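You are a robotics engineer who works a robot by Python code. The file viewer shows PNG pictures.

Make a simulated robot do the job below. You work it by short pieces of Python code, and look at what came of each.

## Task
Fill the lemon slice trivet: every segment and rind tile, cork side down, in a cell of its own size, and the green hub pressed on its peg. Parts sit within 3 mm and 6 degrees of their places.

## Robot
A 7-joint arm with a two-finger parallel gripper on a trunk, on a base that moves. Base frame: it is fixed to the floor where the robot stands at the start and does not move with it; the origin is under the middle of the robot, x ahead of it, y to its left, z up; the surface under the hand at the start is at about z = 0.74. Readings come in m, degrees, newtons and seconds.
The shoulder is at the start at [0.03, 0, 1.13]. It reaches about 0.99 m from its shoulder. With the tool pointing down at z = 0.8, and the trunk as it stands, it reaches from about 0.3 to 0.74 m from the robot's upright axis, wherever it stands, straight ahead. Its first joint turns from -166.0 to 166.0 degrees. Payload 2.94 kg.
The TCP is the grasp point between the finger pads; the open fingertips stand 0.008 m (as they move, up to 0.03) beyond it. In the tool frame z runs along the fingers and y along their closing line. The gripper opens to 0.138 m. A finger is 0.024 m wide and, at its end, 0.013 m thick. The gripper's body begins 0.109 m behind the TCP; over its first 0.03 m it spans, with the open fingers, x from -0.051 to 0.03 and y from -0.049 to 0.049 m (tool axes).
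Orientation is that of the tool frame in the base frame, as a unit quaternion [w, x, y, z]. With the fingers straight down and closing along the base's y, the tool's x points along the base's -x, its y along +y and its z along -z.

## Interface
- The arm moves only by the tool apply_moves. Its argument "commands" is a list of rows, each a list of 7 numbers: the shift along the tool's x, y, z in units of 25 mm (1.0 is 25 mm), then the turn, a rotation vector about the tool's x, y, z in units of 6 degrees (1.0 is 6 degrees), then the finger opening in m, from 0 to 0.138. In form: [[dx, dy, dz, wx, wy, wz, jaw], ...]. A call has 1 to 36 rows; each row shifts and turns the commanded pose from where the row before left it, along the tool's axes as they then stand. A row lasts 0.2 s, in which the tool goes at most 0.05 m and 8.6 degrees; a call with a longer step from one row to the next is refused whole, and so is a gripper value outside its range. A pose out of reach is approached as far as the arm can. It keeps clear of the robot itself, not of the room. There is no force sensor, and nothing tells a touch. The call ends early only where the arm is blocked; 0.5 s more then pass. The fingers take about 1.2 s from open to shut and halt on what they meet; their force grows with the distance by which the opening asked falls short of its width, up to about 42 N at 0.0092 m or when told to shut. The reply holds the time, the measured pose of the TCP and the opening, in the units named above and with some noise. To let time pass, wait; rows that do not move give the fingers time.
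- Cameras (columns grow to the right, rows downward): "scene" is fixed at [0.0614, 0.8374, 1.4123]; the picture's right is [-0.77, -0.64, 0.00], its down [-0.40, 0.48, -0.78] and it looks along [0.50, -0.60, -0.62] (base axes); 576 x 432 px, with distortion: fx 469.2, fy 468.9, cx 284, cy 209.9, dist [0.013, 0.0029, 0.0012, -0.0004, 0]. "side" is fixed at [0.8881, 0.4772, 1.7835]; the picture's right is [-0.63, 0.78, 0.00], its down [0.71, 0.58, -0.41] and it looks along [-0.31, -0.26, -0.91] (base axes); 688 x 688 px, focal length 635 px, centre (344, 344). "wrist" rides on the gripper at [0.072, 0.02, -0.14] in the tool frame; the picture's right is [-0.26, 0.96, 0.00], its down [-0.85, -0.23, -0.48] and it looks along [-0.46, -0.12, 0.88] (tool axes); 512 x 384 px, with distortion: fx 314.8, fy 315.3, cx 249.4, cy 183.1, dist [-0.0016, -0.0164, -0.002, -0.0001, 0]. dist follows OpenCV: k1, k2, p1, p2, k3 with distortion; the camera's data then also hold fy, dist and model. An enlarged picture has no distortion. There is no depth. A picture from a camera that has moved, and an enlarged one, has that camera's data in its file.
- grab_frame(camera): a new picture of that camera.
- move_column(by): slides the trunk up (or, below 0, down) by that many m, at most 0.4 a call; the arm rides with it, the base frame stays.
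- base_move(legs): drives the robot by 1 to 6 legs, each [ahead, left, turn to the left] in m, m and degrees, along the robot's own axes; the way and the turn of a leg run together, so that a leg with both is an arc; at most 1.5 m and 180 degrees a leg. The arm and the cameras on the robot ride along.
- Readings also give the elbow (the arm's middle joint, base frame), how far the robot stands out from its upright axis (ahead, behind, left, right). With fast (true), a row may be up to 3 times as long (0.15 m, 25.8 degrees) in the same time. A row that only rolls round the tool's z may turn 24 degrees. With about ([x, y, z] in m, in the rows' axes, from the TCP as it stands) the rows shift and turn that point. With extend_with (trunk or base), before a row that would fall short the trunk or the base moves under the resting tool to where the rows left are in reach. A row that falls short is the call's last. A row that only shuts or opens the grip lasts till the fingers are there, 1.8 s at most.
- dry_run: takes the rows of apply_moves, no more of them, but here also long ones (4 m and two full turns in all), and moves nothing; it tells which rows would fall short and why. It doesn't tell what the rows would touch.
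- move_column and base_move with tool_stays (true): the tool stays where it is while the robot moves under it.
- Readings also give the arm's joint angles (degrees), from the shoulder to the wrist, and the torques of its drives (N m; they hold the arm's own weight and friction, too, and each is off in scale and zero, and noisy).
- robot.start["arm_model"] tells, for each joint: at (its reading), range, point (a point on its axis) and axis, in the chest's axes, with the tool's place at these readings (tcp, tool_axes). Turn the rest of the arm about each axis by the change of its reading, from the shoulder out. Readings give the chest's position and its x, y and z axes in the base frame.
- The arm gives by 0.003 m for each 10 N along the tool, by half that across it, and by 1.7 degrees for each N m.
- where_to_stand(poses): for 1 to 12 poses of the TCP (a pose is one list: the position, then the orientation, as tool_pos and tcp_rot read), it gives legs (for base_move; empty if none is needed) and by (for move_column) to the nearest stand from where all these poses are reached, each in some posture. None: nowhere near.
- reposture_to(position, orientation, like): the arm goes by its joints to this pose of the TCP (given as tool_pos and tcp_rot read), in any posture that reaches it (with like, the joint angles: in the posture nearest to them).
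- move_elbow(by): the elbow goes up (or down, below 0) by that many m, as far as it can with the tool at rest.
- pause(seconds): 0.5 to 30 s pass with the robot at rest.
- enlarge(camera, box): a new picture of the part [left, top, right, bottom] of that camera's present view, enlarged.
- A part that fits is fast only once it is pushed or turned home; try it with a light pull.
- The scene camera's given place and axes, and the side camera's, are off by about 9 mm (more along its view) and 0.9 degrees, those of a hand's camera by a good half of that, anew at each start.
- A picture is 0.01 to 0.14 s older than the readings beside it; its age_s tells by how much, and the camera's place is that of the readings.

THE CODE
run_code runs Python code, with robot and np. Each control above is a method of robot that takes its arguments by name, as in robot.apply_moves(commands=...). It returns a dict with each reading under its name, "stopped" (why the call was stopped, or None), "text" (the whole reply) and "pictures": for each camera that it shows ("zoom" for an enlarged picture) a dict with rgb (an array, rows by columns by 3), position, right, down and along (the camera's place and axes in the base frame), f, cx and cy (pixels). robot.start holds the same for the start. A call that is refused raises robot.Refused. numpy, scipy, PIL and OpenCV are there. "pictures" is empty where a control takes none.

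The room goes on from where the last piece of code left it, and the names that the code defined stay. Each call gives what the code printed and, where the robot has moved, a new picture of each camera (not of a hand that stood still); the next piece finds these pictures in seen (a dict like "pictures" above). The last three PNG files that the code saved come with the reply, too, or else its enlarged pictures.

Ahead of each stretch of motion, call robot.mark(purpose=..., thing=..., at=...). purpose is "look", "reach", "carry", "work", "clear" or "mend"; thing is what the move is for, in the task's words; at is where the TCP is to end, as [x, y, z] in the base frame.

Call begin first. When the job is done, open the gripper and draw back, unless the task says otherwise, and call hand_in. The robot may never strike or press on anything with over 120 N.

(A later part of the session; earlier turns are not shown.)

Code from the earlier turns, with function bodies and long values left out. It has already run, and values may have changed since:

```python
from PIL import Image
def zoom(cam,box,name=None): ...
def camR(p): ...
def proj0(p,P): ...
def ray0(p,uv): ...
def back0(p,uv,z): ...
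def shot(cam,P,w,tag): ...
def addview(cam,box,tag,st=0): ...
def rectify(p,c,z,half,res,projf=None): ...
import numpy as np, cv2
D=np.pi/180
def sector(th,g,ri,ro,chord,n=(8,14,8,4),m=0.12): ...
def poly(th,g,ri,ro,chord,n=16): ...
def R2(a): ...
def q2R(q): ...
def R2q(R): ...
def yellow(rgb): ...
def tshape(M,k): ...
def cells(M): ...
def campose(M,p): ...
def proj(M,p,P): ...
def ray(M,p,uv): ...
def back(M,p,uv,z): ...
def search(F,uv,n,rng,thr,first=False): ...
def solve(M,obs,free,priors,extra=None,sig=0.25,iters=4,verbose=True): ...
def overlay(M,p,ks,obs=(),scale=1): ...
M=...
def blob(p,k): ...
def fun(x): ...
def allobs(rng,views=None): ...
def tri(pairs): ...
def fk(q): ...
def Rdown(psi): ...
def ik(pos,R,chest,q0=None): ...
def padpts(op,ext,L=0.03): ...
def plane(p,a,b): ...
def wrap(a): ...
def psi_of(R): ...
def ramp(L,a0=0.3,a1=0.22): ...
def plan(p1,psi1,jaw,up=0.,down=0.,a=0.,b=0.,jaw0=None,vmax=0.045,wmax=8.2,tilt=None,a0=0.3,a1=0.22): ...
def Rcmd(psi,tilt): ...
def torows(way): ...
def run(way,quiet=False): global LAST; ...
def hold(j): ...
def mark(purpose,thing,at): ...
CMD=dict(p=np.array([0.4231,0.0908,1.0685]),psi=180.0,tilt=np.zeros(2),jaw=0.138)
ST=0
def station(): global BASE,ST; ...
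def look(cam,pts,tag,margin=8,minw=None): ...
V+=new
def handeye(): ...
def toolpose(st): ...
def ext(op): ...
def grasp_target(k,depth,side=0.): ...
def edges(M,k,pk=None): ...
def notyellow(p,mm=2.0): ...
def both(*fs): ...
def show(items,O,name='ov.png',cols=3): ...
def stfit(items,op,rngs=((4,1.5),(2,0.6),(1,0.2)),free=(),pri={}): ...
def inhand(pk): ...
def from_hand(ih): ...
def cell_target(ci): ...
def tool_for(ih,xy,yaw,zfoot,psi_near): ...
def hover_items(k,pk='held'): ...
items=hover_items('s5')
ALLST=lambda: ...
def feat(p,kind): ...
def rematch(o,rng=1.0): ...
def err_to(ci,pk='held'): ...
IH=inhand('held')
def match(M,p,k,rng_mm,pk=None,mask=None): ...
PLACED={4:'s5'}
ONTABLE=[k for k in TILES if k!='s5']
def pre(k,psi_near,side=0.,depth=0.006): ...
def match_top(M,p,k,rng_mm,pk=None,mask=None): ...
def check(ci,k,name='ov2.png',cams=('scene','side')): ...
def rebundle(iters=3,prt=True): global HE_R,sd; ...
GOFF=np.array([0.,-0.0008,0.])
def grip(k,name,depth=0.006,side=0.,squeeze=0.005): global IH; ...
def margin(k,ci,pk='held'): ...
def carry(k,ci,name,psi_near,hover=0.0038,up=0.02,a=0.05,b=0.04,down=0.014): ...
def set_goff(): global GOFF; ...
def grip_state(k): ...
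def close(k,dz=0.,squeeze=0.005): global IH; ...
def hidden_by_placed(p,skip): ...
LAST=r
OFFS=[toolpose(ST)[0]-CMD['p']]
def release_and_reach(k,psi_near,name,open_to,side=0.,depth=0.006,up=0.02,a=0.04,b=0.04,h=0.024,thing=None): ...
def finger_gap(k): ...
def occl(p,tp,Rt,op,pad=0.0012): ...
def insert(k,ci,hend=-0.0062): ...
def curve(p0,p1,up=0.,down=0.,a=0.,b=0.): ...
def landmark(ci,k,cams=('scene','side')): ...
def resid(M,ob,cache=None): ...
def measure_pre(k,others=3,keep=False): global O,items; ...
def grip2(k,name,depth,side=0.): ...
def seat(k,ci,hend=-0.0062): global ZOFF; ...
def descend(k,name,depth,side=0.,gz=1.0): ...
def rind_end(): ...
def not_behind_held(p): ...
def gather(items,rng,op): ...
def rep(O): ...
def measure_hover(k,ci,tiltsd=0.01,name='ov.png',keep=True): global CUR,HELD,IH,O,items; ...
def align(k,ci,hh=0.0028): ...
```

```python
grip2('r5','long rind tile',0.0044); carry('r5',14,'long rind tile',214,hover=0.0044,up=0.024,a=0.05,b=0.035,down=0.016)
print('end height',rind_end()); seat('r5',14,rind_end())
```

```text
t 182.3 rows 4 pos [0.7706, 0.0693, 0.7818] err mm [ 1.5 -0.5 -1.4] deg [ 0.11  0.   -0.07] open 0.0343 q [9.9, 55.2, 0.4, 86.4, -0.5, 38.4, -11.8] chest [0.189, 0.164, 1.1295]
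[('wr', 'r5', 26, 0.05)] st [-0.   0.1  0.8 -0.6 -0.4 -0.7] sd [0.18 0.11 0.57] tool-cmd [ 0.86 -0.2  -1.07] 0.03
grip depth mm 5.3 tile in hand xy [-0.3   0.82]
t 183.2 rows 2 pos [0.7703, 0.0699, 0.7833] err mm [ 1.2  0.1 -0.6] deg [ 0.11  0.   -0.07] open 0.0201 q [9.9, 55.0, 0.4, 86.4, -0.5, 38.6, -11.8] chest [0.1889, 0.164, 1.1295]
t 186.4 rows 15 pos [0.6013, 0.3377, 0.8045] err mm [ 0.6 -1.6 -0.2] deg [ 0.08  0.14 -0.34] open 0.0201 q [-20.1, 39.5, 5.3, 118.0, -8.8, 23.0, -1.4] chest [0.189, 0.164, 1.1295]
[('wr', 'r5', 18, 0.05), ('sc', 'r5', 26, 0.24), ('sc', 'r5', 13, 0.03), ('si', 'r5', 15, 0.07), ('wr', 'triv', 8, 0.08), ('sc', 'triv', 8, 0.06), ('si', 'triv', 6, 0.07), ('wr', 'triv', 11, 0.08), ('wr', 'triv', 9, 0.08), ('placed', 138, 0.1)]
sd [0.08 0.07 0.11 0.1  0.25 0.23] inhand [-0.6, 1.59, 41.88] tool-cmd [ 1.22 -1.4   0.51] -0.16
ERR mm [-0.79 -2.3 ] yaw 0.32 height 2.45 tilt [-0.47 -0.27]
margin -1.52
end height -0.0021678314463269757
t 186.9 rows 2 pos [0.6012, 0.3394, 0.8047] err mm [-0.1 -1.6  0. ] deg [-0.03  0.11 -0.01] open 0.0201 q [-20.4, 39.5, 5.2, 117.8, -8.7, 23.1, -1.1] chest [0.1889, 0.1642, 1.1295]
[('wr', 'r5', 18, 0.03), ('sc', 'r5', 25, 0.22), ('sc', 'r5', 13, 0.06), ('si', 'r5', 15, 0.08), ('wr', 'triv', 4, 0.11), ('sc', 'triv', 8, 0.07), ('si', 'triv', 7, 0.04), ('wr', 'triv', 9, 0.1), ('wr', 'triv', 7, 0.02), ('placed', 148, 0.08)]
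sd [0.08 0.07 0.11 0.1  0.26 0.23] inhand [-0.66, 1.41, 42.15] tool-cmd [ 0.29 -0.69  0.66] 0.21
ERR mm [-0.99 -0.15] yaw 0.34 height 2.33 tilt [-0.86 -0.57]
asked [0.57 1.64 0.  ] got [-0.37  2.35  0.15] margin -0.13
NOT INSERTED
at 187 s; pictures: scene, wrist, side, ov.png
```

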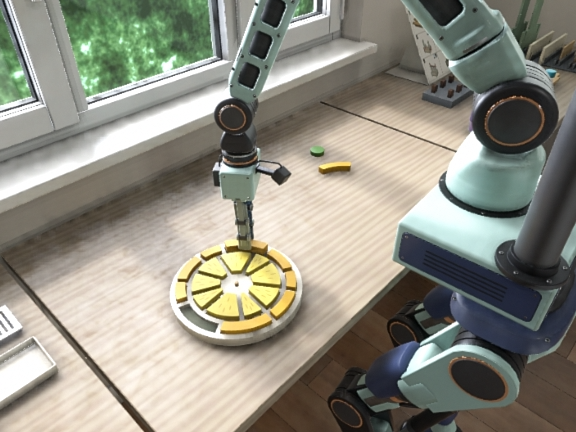

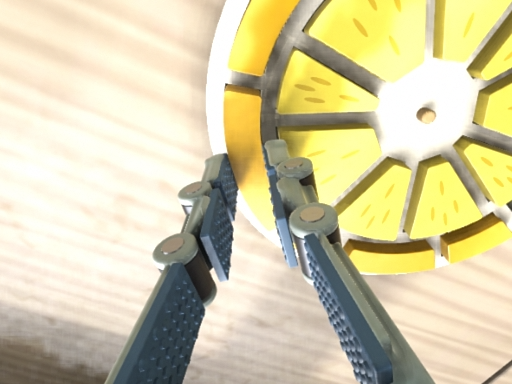

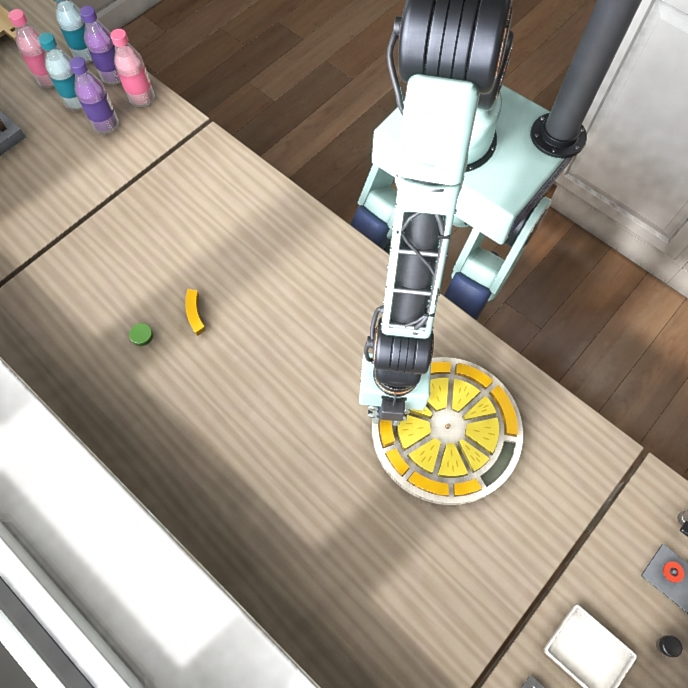

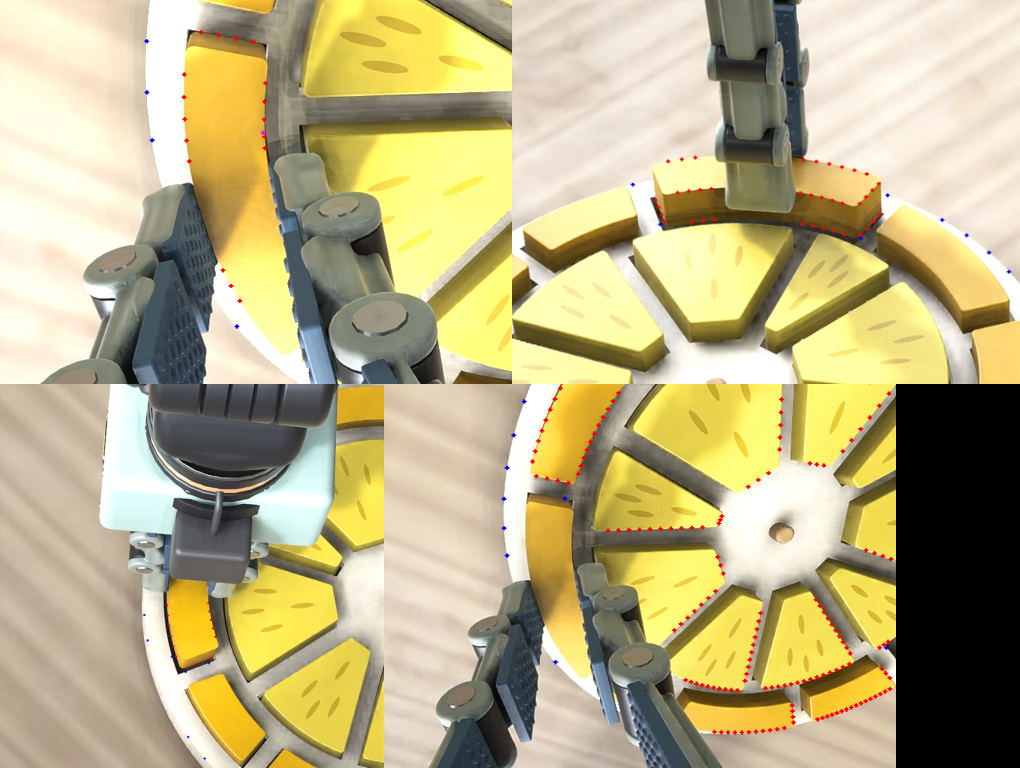

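```python
p=CMD['p'].copy(); j=CMD['jaw']; ps=CMD['psi']-0.3; dz=-0.0019-err_to(14)[2]
run([(p+[0.0007,0.,-0.0005],ps,CMD['tilt'],j),(p+[0.0007,0.,dz*0.45],ps,CMD['tilt'],j),(p+[0.0007,0.,dz],ps,CMD['tilt'],j)])
ih0=IH[0].copy(); measure_hover('r5',14); print('slip',(IH[0]-ih0)*1e3,'margin',margin('r5',14))
```

```text
t 187.8 rows 3 pos [0.6027, 0.34, 0.8013] err mm [ 0.7 -1.   0.8] deg [-0.03  0.11 -0.04] open 0.0201 q [-20.6, 40.2, 5.1, 117.5, -8.6, 22.8, -0.8] chest [0.189, 0.1641, 1.1295]
[('wr', 'r5', 12, 0.05), ('sc', 'r5', 9, 0.02), ('sc', 'r5', 13, 0.04), ('si', 'r5', 5, 0.03), ('wr', 'triv', 6, 0.05), ('sc', 'triv', 7, 0.06), ('si', 'triv', 4, 0.11), ('wr', 'triv', 9, 0.08), ('wr', 'triv', 9, 0.04), ('placed', 140, 0.08)]
sd [0.2  0.14 0.16 0.09 0.32 0.26] inhand [-0.65, 1.35, 41.89] tool-cmd [ 0.6  -0.54  1.2 ] -0.01
ERR mm [ 0.06 -0.01] yaw -0.12 height -1.11 tilt [-1.04 -0.71]
slip [ 0.01195634 -0.0592063  -0.25137809] margin 0.7042770793093999
at 188 s; pictures: scene, wrist, side, ov.png
```

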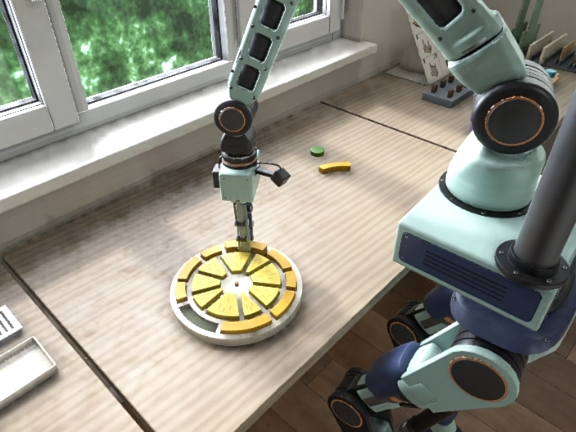

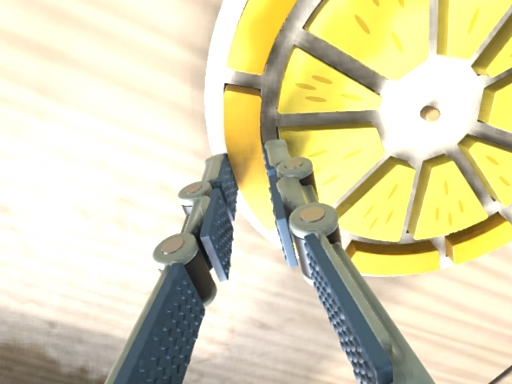

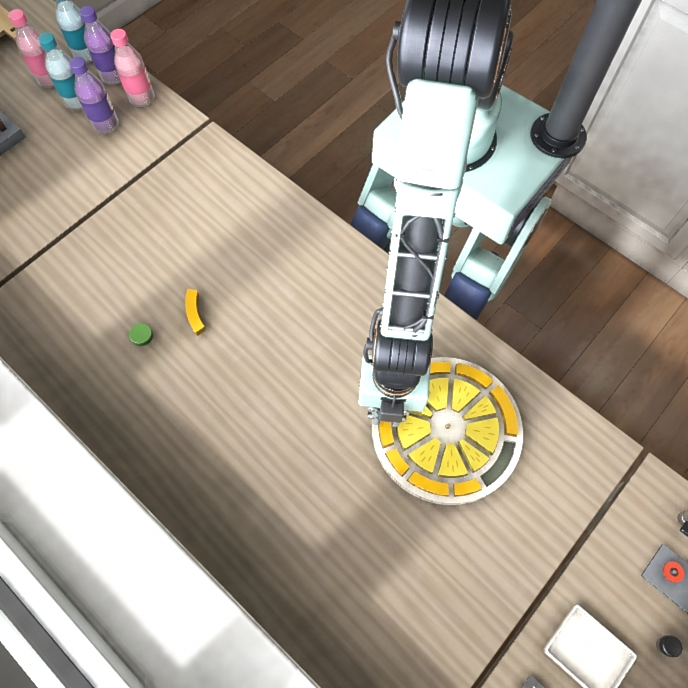

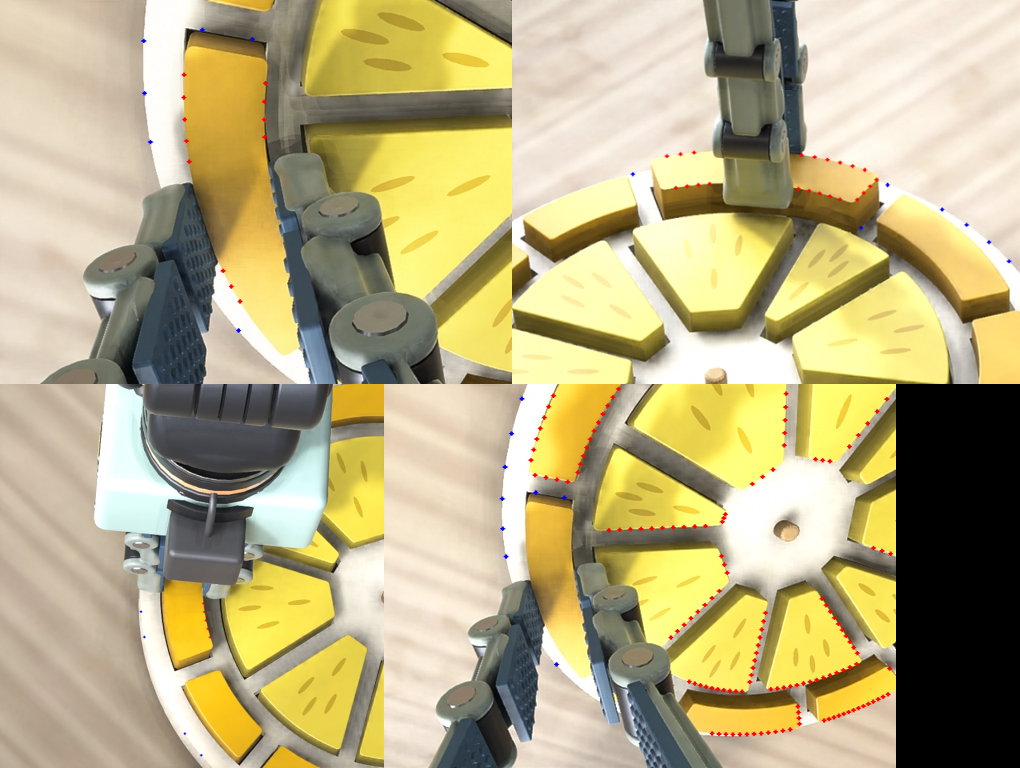

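```python
PLACED[14]='r5'
release_and_reach('r2',233,'long rind tile',0.027,depth=0.0046,thing='long rind tile',up=0.012)
measure_pre('r2'); d=check(14,'r5'); landmark(14,'r5')
```

```text
t 191.6 rows 14 pos [0.6542, -0.0601, 0.8047] err mm [-0.1 -0.6 -2.1] deg [ 0.15 -0.05 -0.08] open 0.0337 q [37.6, 46.2, 13.3, 103.5, -17.7, 32.5, -65.9] chest [0.189, 0.164, 1.1295]
[('wr', 'r2', 26, 0.33)] st [-0.1  0.2 -1.1 -0.6 -0.5  0.9] sd [0.32 0.3  0.78] tool-cmd [-1.16 -1.55 -1.21] -0.13
SEAT r5 cell 14 xy [ 0.22 -0.78] yaw -0.34 dz 0.19 tilt [-1.1 -0.9] [('sc', 'r5', 16, 0.05), ('sc', 'r5', 20, 0.04), ('si', 'r5', 22, 0.03)]
r5 14 [ 0.03 -0.5 ] -0.39 margin 0.26 [('sc', 'r5', 16, 0.16), ('sc', 'r5', 20, 0.24), ('si', 'r5', 22, 0.02)]
at 192 s; pictures: scene, wrist, side, ov.png, ov2.png
```

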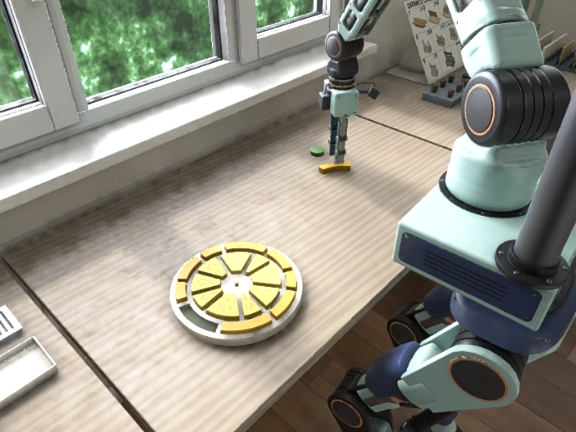

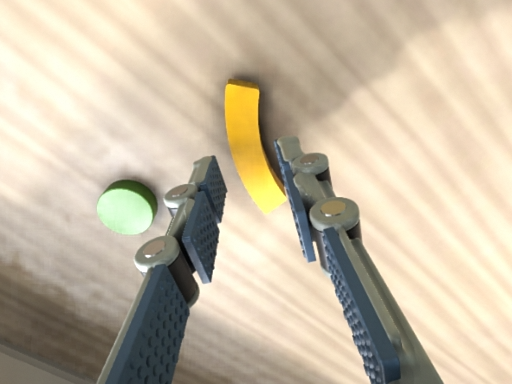

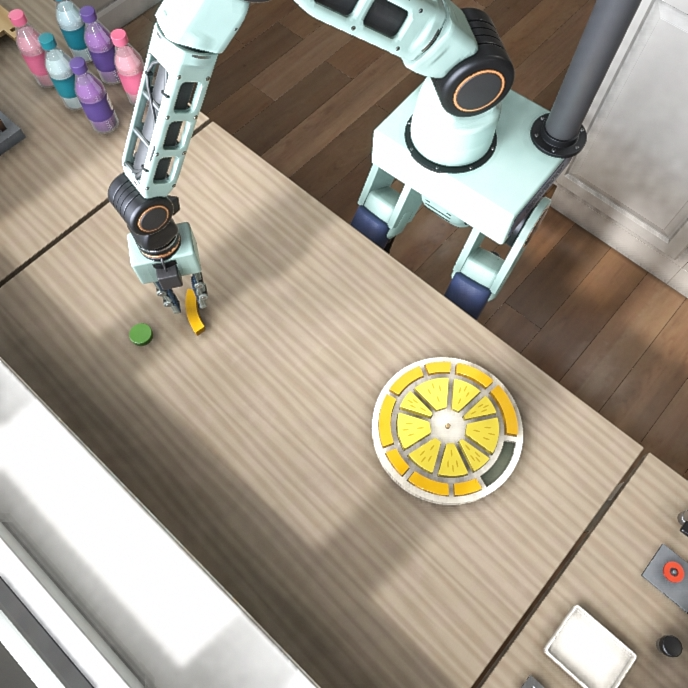

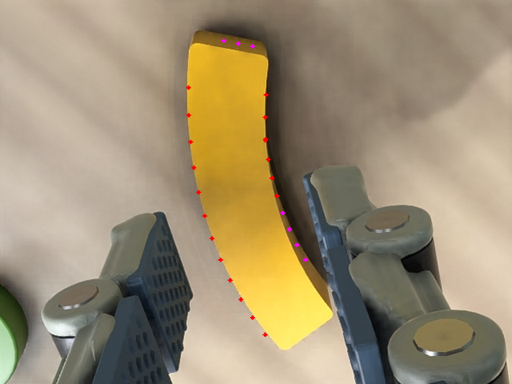

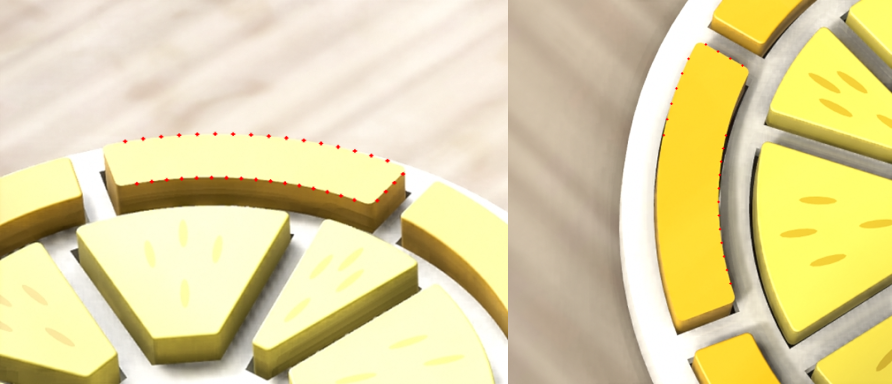

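```python
hubviews=[(p,'hub',None) for p in V if p['tag']=='hub' and p['cam']!='wrist']+[(look('scene',edges(M,'hub')[0],'hub',minw=48),'hub',None),(look('side',edges(M,'hub')[0],'hub',minw=48),'hub',None)]
TOPONLY=lambda P,uv: P[:,2]>P[:,2].mean()
def hubobs(views,rng,pk=None,extra_mask=None):
    O=[]
    for p,_,_ in views:
        m=both(TOPONLY,extra_mask(p)) if extra_mask else TOPONLY
        for o in (match(M,p,'hub',rng,pk,m),match_top(M,p,'hub',rng,pk,m)):
            if o: O.append(o)
    return O
for rng,sig in ((2,0.6),(1,0.2)):
    Oh=hubobs(hubviews,rng); sdh=solve(M,Oh,['hub','hubr'],{'hub':(M['hub'].copy(),[0.003,0.003,1e-6]),'hubr':(np.array([0.02,0.011]),[0.0005,0.002])},sig=sig)
print(M['hub'],M['hubr'],sdh,rep(Oh))
M['st%d'%ST][:]=0
it=[items[0],(look('wrist',edges(M,'hub')[0],'hub',margin=14),'hub',None)]
tp,Rt=toolpose(ST); sk='st%d'%ST
for rng,sig in ((6,3),(4,1.5),(2,0.6),(1,0.2)):
    O=gather(it[:1],rng,LAST['opening'])+hubobs(it[1:],rng)
    sd=solve(M,O,[sk],{sk:(np.zeros(6),[0.0015]*3+[0.001]*3)},sig=sig,iters=3,verbose=False)
print(rep(O),M[sk]*1e3,sd[sk]*1e3,(toolpose(ST)[0]-CMD['p'])*1e3)
show(it+hubviews[-2:],O+Oh,cols=2)
```

```text
n 122 median|r| 0.070 mm, 90% 0.226
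n 122 median|r| 0.078 mm, 90% 0.244
[ 0.74500394 -0.10072377  0.        ] [0.01977959 0.01130519] {'hub': array([4.24083699e-05, 6.33895143e-05, 1.00000000e-06]), 'hubr': array([3.13914497e-05, 6.58278345e-05])} [('si', 'hub', 18, 0.03), ('si', 'hub', 11, 0.13), ('sc', 'hub', 18, 0.07), ('sc', 'hub', 14, 0.34), ('sc', 'hub', 18, 0.02), ('sc', 'hub', 14, 0.16), ('si', 'hub', 18, 0.1), ('si', 'hub', 11, 0.13)]
[('wr', 'r2', 27, 0.03), ('wr', 'hub', 20, 0.04), ('wr', 'hub', 11, 0.5)] [-0.06017757 -0.77200673 -0.44089765  0.56722283  0.61164644  0.74489662] [1.45163173 1.40802358 0.89183321 0.10602648 0.11460188 0.22883928] [ 0.03255569 -0.40297748 -1.36167211]
at 192 s; pictures: ov.png
```

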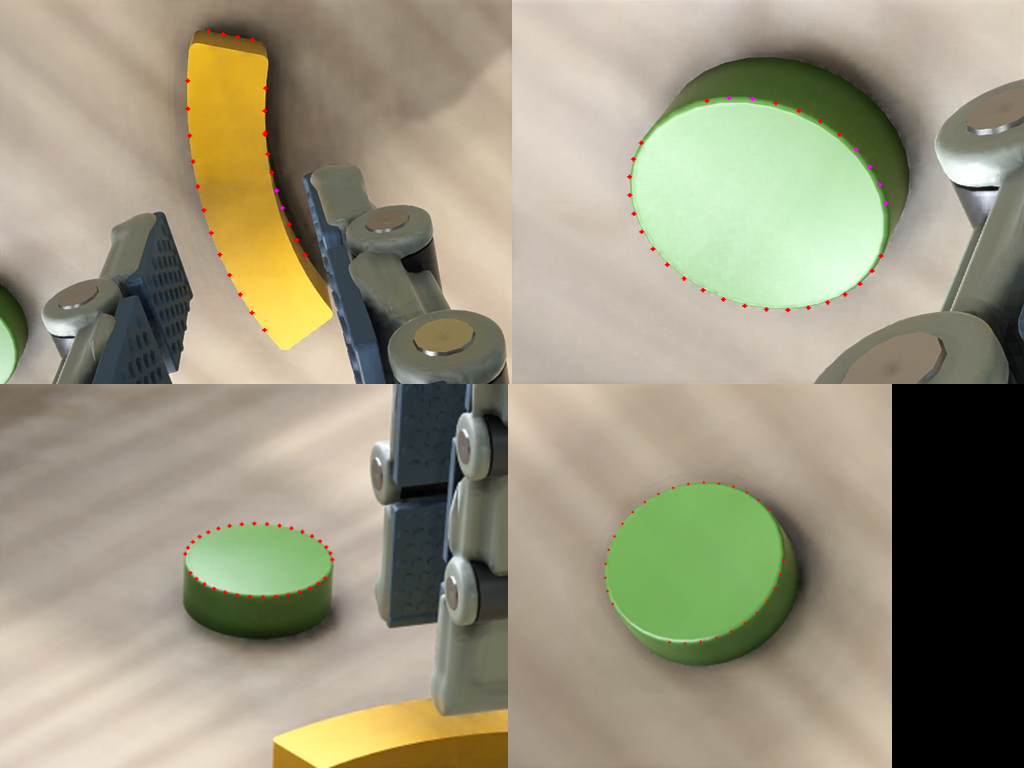

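```python
def measure_pre(k,others=3,keep=False):
    global O,items
    g=station(); op=LAST['opening']; sk='st%d'%ST
    items=[(look('wrist',edges(M,q)[0],q,margin=14),q,None) for q in ONTABLE]; items=[i for i in items if i[0]]
    for rng,sig in ((6,3),(4,1.5),(2,0.6),(1,0.2)):
        tp,Rt=toolpose(ST)
        O=gather([i for i in items if i[1]!='hub'],rng,op)+hubobs([i for i in items if i[1]=='hub'],rng,None,lambda p:occl(p,tp,Rt,op))
        sd=solve(M,O,[sk],{sk:(np.zeros(6),[0.0015]*3+[0.001]*3)},sig=sig,iters=3,verbose=False)
    tp,Rt=toolpose(ST); print(rep(O),'st',(M[sk]*1e3).round(1),'sd',(sd[sk][3:]*1e3).round(2),'tool-cmd',((tp-CMD['p'])*1e3).round(2),round(wrap(psi_of(Rt)-CMD['psi']),2))
    show(items,O,'ov2.png',cols=3)
grip2('r2','long rind tile',0.0046); carry('r2',9,'long rind tile',362,hover=0.0048,up=0.022,a=0.06,b=0.04,down=0.017)
print('end height',rind_end())
```

```text
t 192.7 rows 4 pos [0.6552, -0.0615, 0.7834] err mm [-0.1 -1.9  0.1] deg [ 0.26 -0.   -0.33] open 0.0337 q [36.8, 49.1, 12.4, 102.5, -18.4, 30.5, -65.3] chest [0.189, 0.164, 1.1295]
[('wr', 'r2', 26, 0.05), ('wr', 'hub', 15, 0.03), ('wr', 'hub', 9, 0.45)] st [-0.2 -0.7  0.1 -0.4 -0.1  0.4] sd [0.1  0.1  0.22] tool-cmd [ 0.79 -0.45  0.31] -0.27
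grip depth mm 3.81 tile in hand xy [-0.06  0.62]
t 193.5 rows 1 pos [0.6552, -0.0616, 0.7836] err mm [-0.1 -2.   0.3] deg [ 0.15 -0.05  0.18] open 0.0205 q [36.9, 49.1, 12.6, 102.5, -18.5, 30.5, -65.7] chest [0.1889, 0.164, 1.1295]
t 198.2 rows 23 pos [0.5389, 0.5343, 0.8048] err mm [-1.3  0.4 -1.3] deg [ 0.34  0.01 -0.2 ] open 0.0205 q [-19.6, 53.4, 39.1, 103.7, -49.3, 41.4, -95.2] chest [0.189, 0.1641, 1.1295]
[('wr', 'r2', 18, 0.06), ('sc', 'r2', 16, 0.12), ('sc', 'r2', 10, 0.02), ('wr', 'triv', 7, 0.03), ('sc', 'triv', 12, 0.12), ('si', 'triv', 5, 0.03), ('wr', 'triv', 11, 0.07), ('wr', 'triv', 9, 0.06), ('placed', 157, 0.1)]
sd [0.13 0.09 0.13 0.19 0.35 0.37] inhand [-0.46, 1.68, 41.73] tool-cmd [-0.75  1.33 -0.51] -0.2
ERR mm [-2.16  1.78] yaw -0.04 height 2.98 tilt [0.19 0.2 ]
margin -1.74
end height -0.00202395884659457
at 198 s; pictures: scene, wrist, side, ov2.png, ov.png
```

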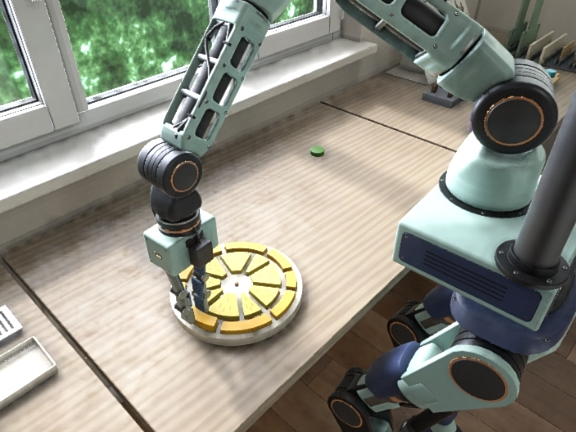

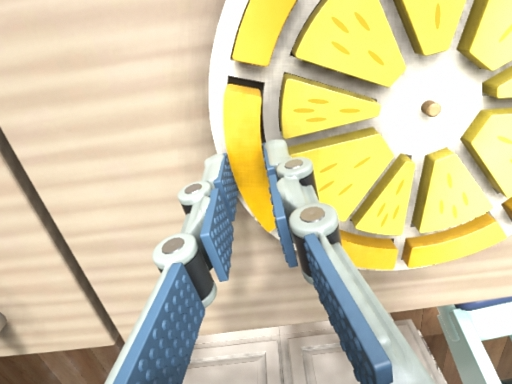

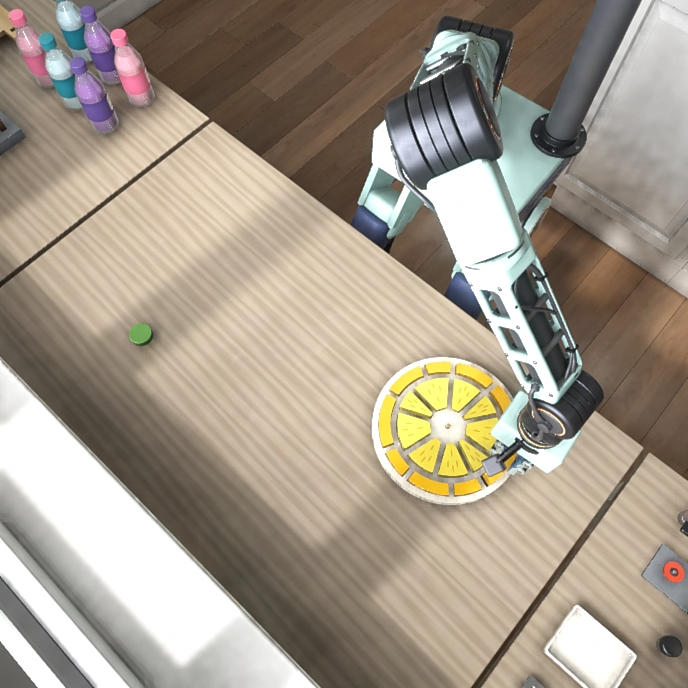

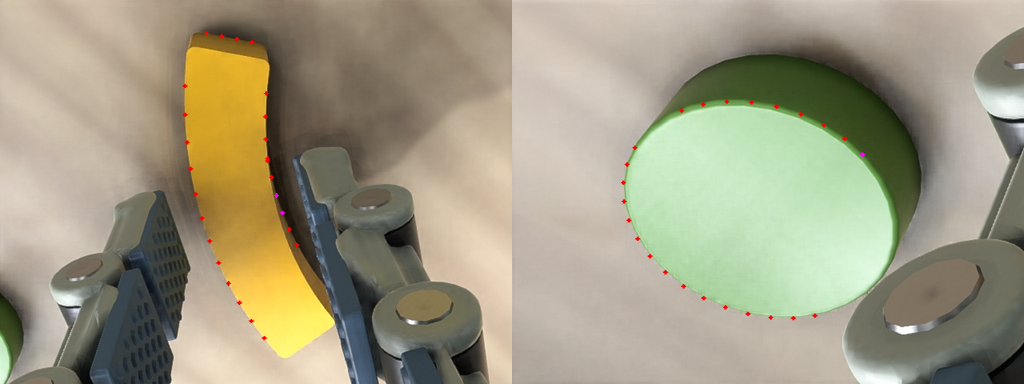

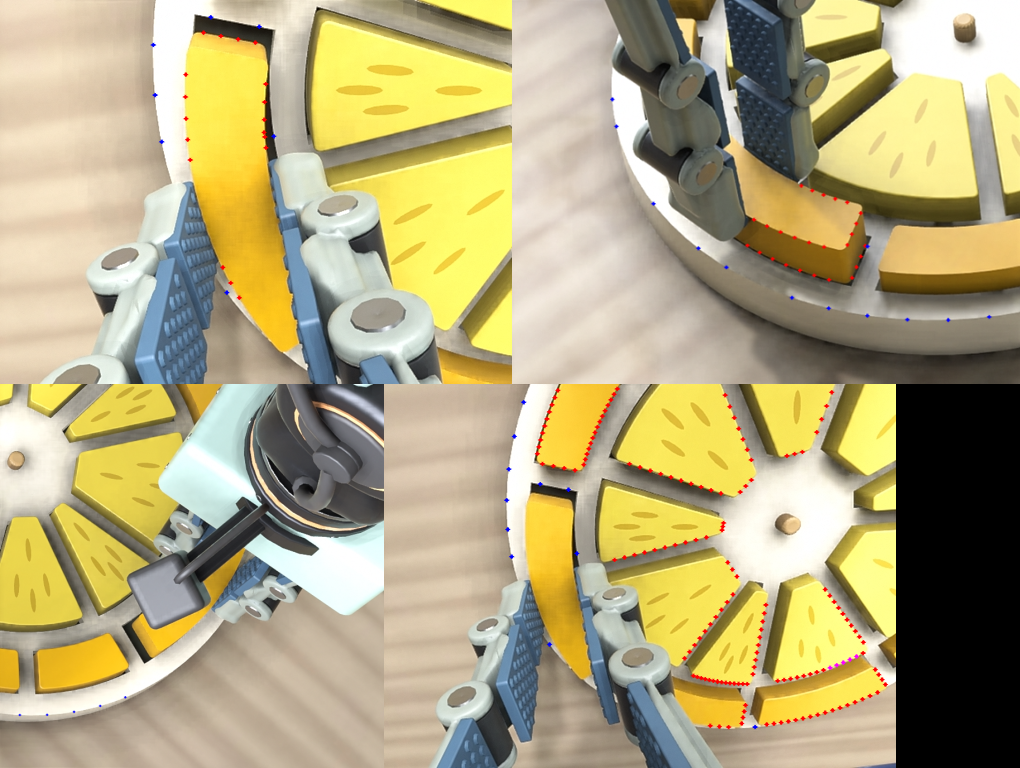

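```python
seat('r2',9,rind_end())
```

```text
t 198.8 rows 2 pos [0.5422, 0.531, 0.8047] err mm [ 0.4 -1.6 -1.3] deg [ 0.34  0.01 -0.12] open 0.0205 q [-19.1, 53.4, 39.1, 103.6, -49.3, 41.5, -95.8] chest [0.189, 0.164, 1.1295]
[('wr', 'r2', 18, 0.05), ('sc', 'r2', 16, 0.1), ('sc', 'r2', 10, 0.04), ('wr', 'triv', 5, 0.03), ('sc', 'triv', 18, 0.04), ('si', 'triv', 6, 0.02), ('wr', 'triv', 8, 0.04), ('wr', 'triv', 8, 0.04), ('placed', 160, 0.09)]
sd [0.13 0.09 0.13 0.19 0.35 0.36] inhand [-0.48, 1.64, 41.89] tool-cmd [ 0.68  0.51 -0.25] -0.13
ERR mm [ 0.88 -0.32] yaw 0.03 height 2.94 tilt [0.2 0.3]
asked [ 1.62 -1.34 -0.14] got [ 3.05 -2.16  0.12] margin -0.08
NOT INSERTED
at 199 s; pictures: scene, wrist, side, ov.png
```

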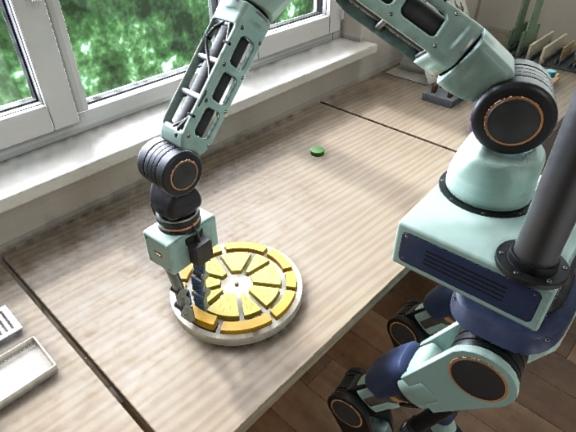

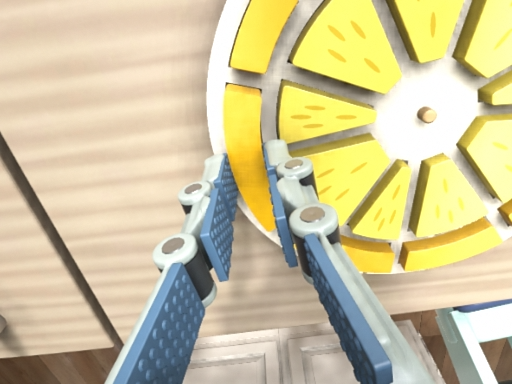

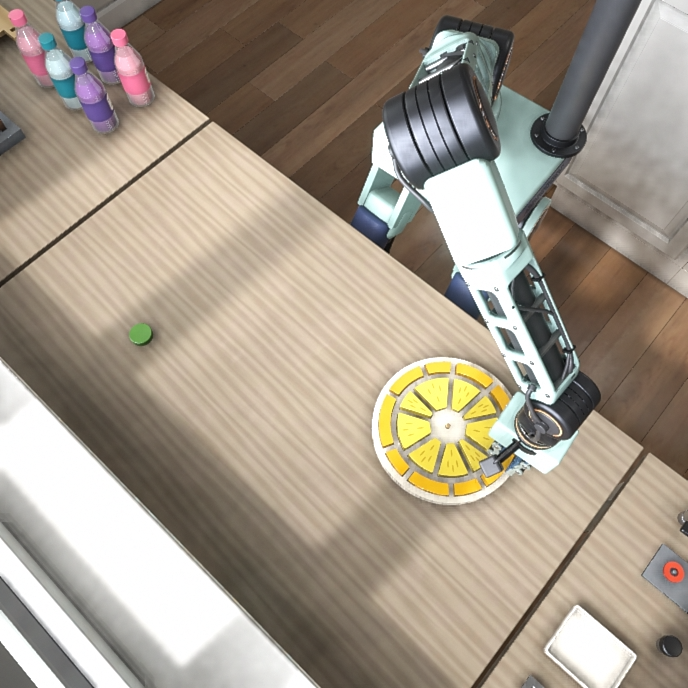

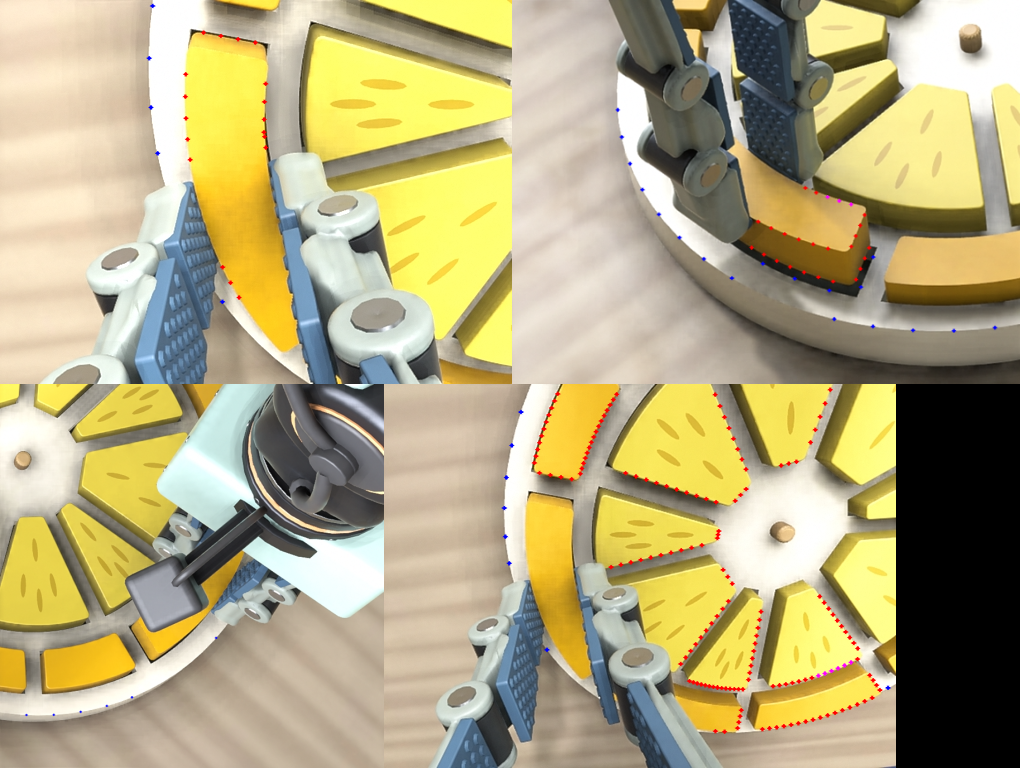

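```python
p=CMD['p'].copy(); j=CMD['jaw']; ps=CMD['psi']; dz=-0.0021-err_to(9)[2]; s=np.array([-0.0006,0.0002,0])
run([(p+s+[0,0,-0.0008],ps,CMD['tilt'],j),(p+s+[0,0,dz*0.5],ps,CMD['tilt'],j),(p+s+[0,0,dz],ps,CMD['tilt'],j)])
ih0=IH[0].copy(); measure_hover('r2',9); print('slip',(IH[0]-ih0)*1e3,'margin',margin('r2',9))
```

```text
t 199.8 rows 3 pos [0.5423, 0.5337, 0.8011] err mm [1.1 0.9 0.2] deg [ 0.34  0.01 -0.24] open 0.0205 q [-19.5, 53.9, 38.7, 103.5, -49.7, 41.1, -95.3] chest [0.189, 0.164, 1.1295]
[('wr', 'r2', 12, 0.02), ('sc', 'r2', 5, 0.06), ('sc', 'r2', 9, 0.2), ('wr', 'triv', 5, 0.06), ('sc', 'triv', 16, 0.07), ('si', 'triv', 6, 0.03), ('wr', 'triv', 8, 0.04), ('wr', 'triv', 7, 0.02), ('placed', 158, 0.09)]
sd [0.28 0.14 0.14 0.24 0.49 0.46] inhand [-0.66, 1.8, 41.39] tool-cmd [0.42 0.71 0.27] -0.2
ERR mm [-0.14 -0.09] yaw 0.14 height -1.09 tilt [-0.29  0.23]
slip [-0.18437771  0.16449858 -0.49858751] margin 0.6317153941473966
at 200 s; pictures: scene, wrist, side, ov.png
```

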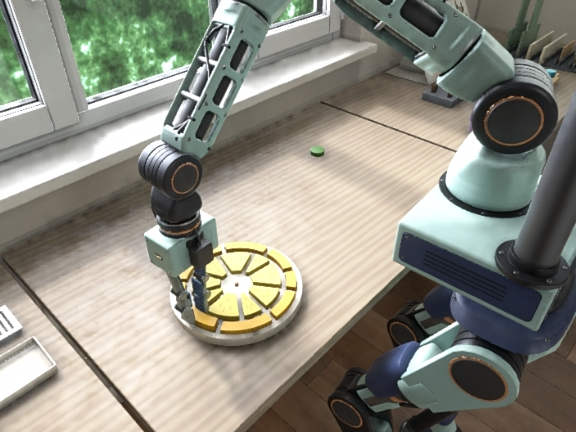

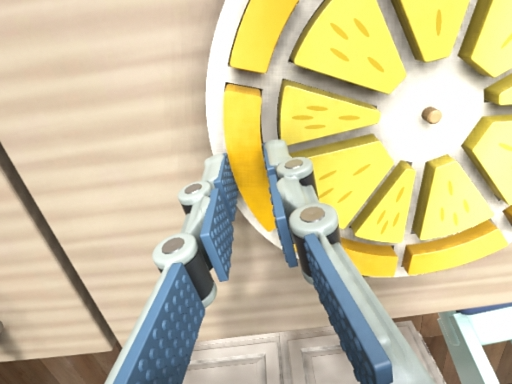

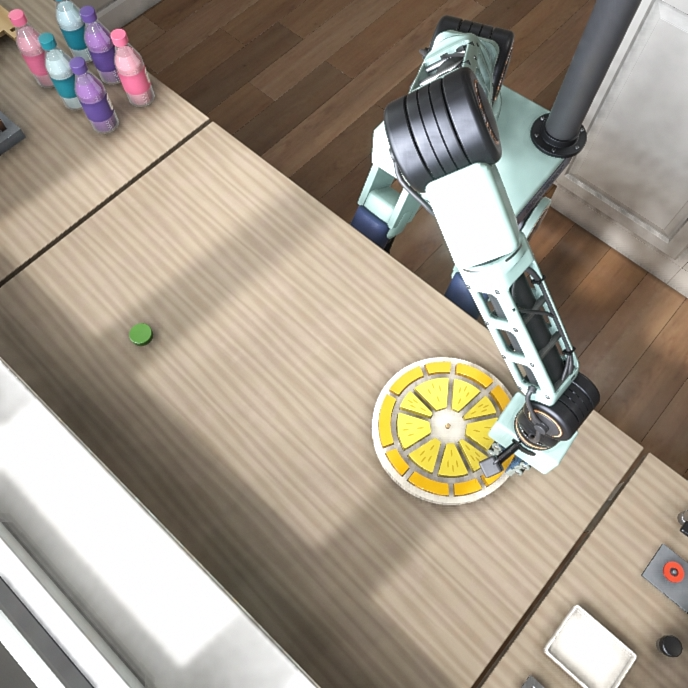

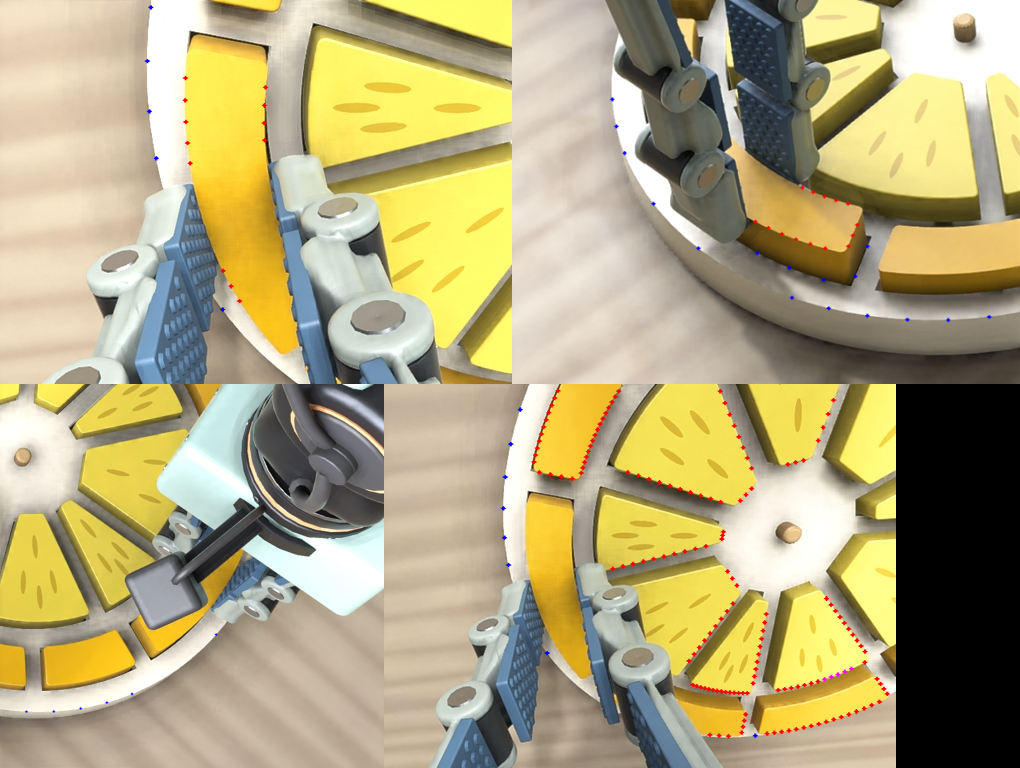

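```python
PLACED[9]='r2'
gt,wd=grasp_target('hub',0.004); psi=275.; gt=gt-Rdown(psi)@GOFF; tgt=gt+[0,0,0.024]-[0.0005,0,0]
way=plan(tgt,psi,0.054,up=0.012,down=0.004,a=0.04,b=0.04,jaw0=0.027)
dr=robot.dry_run(commands=torows(way))['text']; print(dr); assert dr=='every row is in reach'
mark('clear','long rind tile',CMD['p']+[0,0,0.012]); run([hold(0.027)],quiet=True)
mark('reach','green hub',gt); run(way)
measure_pre('hub')
for ci,k in sorted(PLACED.items()): check(ci,k,None); landmark(ci,k) if False else None
pk1=look('scene',M['tc'],'peg',minw=48); pk2=look('side',M['tc'],'peg',minw=48); ims=[]
for p in (pk1,pk2):
    im=p['rgb'].copy(); a=np.arange(16)*22.5*D
    for h,r_ in ((0,0.004),(0.006,0.004)):
        for u in proj(M,p,M['tc']+np.c_[r_*np.cos(a),r_*np.sin(a),np.full(16,h)])-0.5: cv2.circle(im,tuple((u*16).astype(int)),14,(255,0,0) if h else (0,0,255),-1,cv2.LINE_AA,4)
    c=proj(M,p,M['tc'])[0].astype(int); ims.append(cv2.resize(im[c[1]-90:c[1]+70,c[0]-80:c[0]+80],None,fx=3,fy=3,interpolation=cv2.INTER_CUBIC))
Image.fromarray(np.hstack(ims)).save('peg.png')
Image.fromarray(look('side',M['tc'],'t',minw=168)['rgb']).save('ov3.png')
```

```text
every row is in reach
t 204.9 rows 20 pos [0.7468, -0.0998, 0.8018] err mm [1.5 1.3 0.3] deg [ 0.08 -0.08  0.11] open 0.0545 q [40.8, 59.3, 23.2, 78.6, -27.3, 47.6, -104.4] chest [0.1889, 0.164, 1.1295]
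[('wr', 'hub', 21, 0.03), ('wr', 'hub', 3, 0.17)] st [ 0.  -0.1 -0.   0.6  1.2  0.1] sd [0.11 0.28 0.51] tool-cmd [1.52 2.14 0.14] 0.06
SEAT s4 cell 0 xy [-0.08 -1.13] yaw 0.03 dz -0.14 tilt [-0.   0.4] [('sc', 's4', 23, 0.03), ('sc', 's4', 14, 0.03), ('si', 's4', 24, 0.03), ('si', 's4', 10, 0.11)]
SEAT s6 cell 1 xy [0.32 0.8 ] yaw 0.19 dz -0.03 tilt [-0.   0.3] [('sc', 's6', 13, 0.02), ('sc', 's6', 14, 0.01), ('si', 's6', 24, 0.02), ('si', 's6', 3, 0.26)]
SEAT s2 cell 2 xy [ 1.  -0.5] yaw -0.09 dz -0.14 tilt [-0.4  0.5] [('sc', 's2', 13, 0.07), ('sc', 's2', 20, 0.03), ('si', 's2', 14, 0.04), ('si', 's2', 3, 0.1)]
SEAT s1 cell 3 xy [0.77 0.24] yaw -0.02 dz -0.19 tilt [-0.2  0.6] [('sc', 's1', 22, 0.03), ('sc', 's1', 10, 0.08), ('si', 's1', 24, 0.01), ('si', 's1', 10, 0.15)]
SEAT s5 cell 4 xy [-0.66 -1.11] yaw -0.43 dz -0.17 tilt [-0.5  1. ] [('sc', 's5', 24, 0.09), ('sc', 's5', 13, 0.08), ('si', 's5', 24, 0.03), ('si', 's5', 10, 0.13)]
SEAT s3 cell 5 xy [-0.97 -0.04] yaw -0.25 dz -0.04 tilt [0.1 0.3] [('sc', 's3', 14, 0.06), ('sc', 's3', 13, 0.03), ('si', 's3', 13, 0.02)]
SEAT s7 cell 6 xy [-0.03  0.47] yaw -0.32 dz -0.15 tilt [-0.2  0.2] [('sc', 's7', 24, 0.02), ('sc', 's7', 13, 0.02), ('si', 's7', 23, 0.01)]
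SEAT s9 cell 7 xy [-0.36 -0.27] yaw -0.82 dz -0.06 tilt [0.2 0.3] [('sc', 's9', 24, 0.03), ('sc', 's9', 10, 0.02), ('si', 's9', 13, 0.01)]
SEAT s8 cell 8 xy [ 0.04 -0.04] yaw 0.26 dz -0.01 tilt [-0.   0.6] [('sc', 's8', 13, 0.02), ('sc', 's8', 15, 0.04), ('si', 's8', 15, 0.02)]
SEAT r2 cell 9 xy [ 0.22 -0.12] yaw -0.07 dz 0.11 tilt [-1.9  0.1] [('sc', 'r2', 20, 0.05), ('sc', 'r2', 16, 0.06), ('si', 'r2', 21, 0.04), ('si', 'r2', 4, 0.2)]
SEAT r6 cell 10 xy [-0.28 -0.02] yaw 0.18 dz 0.38 tilt [-1.  -1.2] [('sc', 'r6', 24, 0.07), ('sc', 'r6', 16, 0.06), ('si', 'r6', 20, 0.04), ('si', 'r6', 16, 0.59)]
SEAT r7 cell 11 xy [-0.65  0.03] yaw -0.3 dz -0.41 tilt [-0.1  2.6] [('sc', 'r7', 20, 0.09), ('sc', 'r7', 15, 0.09), ('si', 'r7', 16, 0.02), ('si', 'r7', 16, 0.03)]
SEAT r1 cell 12 xy [0.57 0.15] yaw -0.37 dz -0.04 tilt [-1.   0.8] [('sc', 'r1', 21, 0.04), ('sc', 'r1', 4, 0.03), ('si', 'r1', 20, 0.02), ('si', 'r1', 16, 0.02)]
SEAT r4 cell 13 xy [ 0.61 -0.35] yaw -0.95 dz -0.11 tilt [-0.3  0.5] [('sc', 'r4', 20, 0.03), ('sc', 'r4', 20, 0.03), ('si', 'r4', 20, 0.03), ('si', 'r4', 5, 0.05)]
SEAT r5 cell 14 xy [ 0.21 -0.77] yaw -0.34 dz 0.18 tilt [-1.1 -0.9] [('sc', 'r5', 16, 0.05), ('sc', 'r5', 20, 0.04), ('si', 'r5', 22, 0.03)]
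SEAT r8 cell 15 xy [ 0.06 -0.53] yaw -1.38 dz -0.15 tilt [0.2 1.4] [('sc', 'r8', 20, 0.03), ('sc', 'r8', 20, 0.05), ('si', 'r8', 20, 0.01)]
SEAT r3 cell 16 xy [0.11 0.4 ] yaw 0.04 dz -0.23 tilt [-0.6  1.8] [('sc', 'r3', 20, 0.03), ('sc', 'r3', 20, 0.05), ('si', 'r3', 24, 0.02)]
SEAT r9 cell 17 xy [ 0.42 -0.31] yaw 0.28 dz -0.09 tilt [-0.2  0.1] [('sc', 'r9', 21, 0.08), ('sc', 'r9', 4, 0.01), ('si', 'r9', 20, 0.09)]
at 205 s; pictures: scene, wrist, side, ov2.png, peg.png, ov3.png
```

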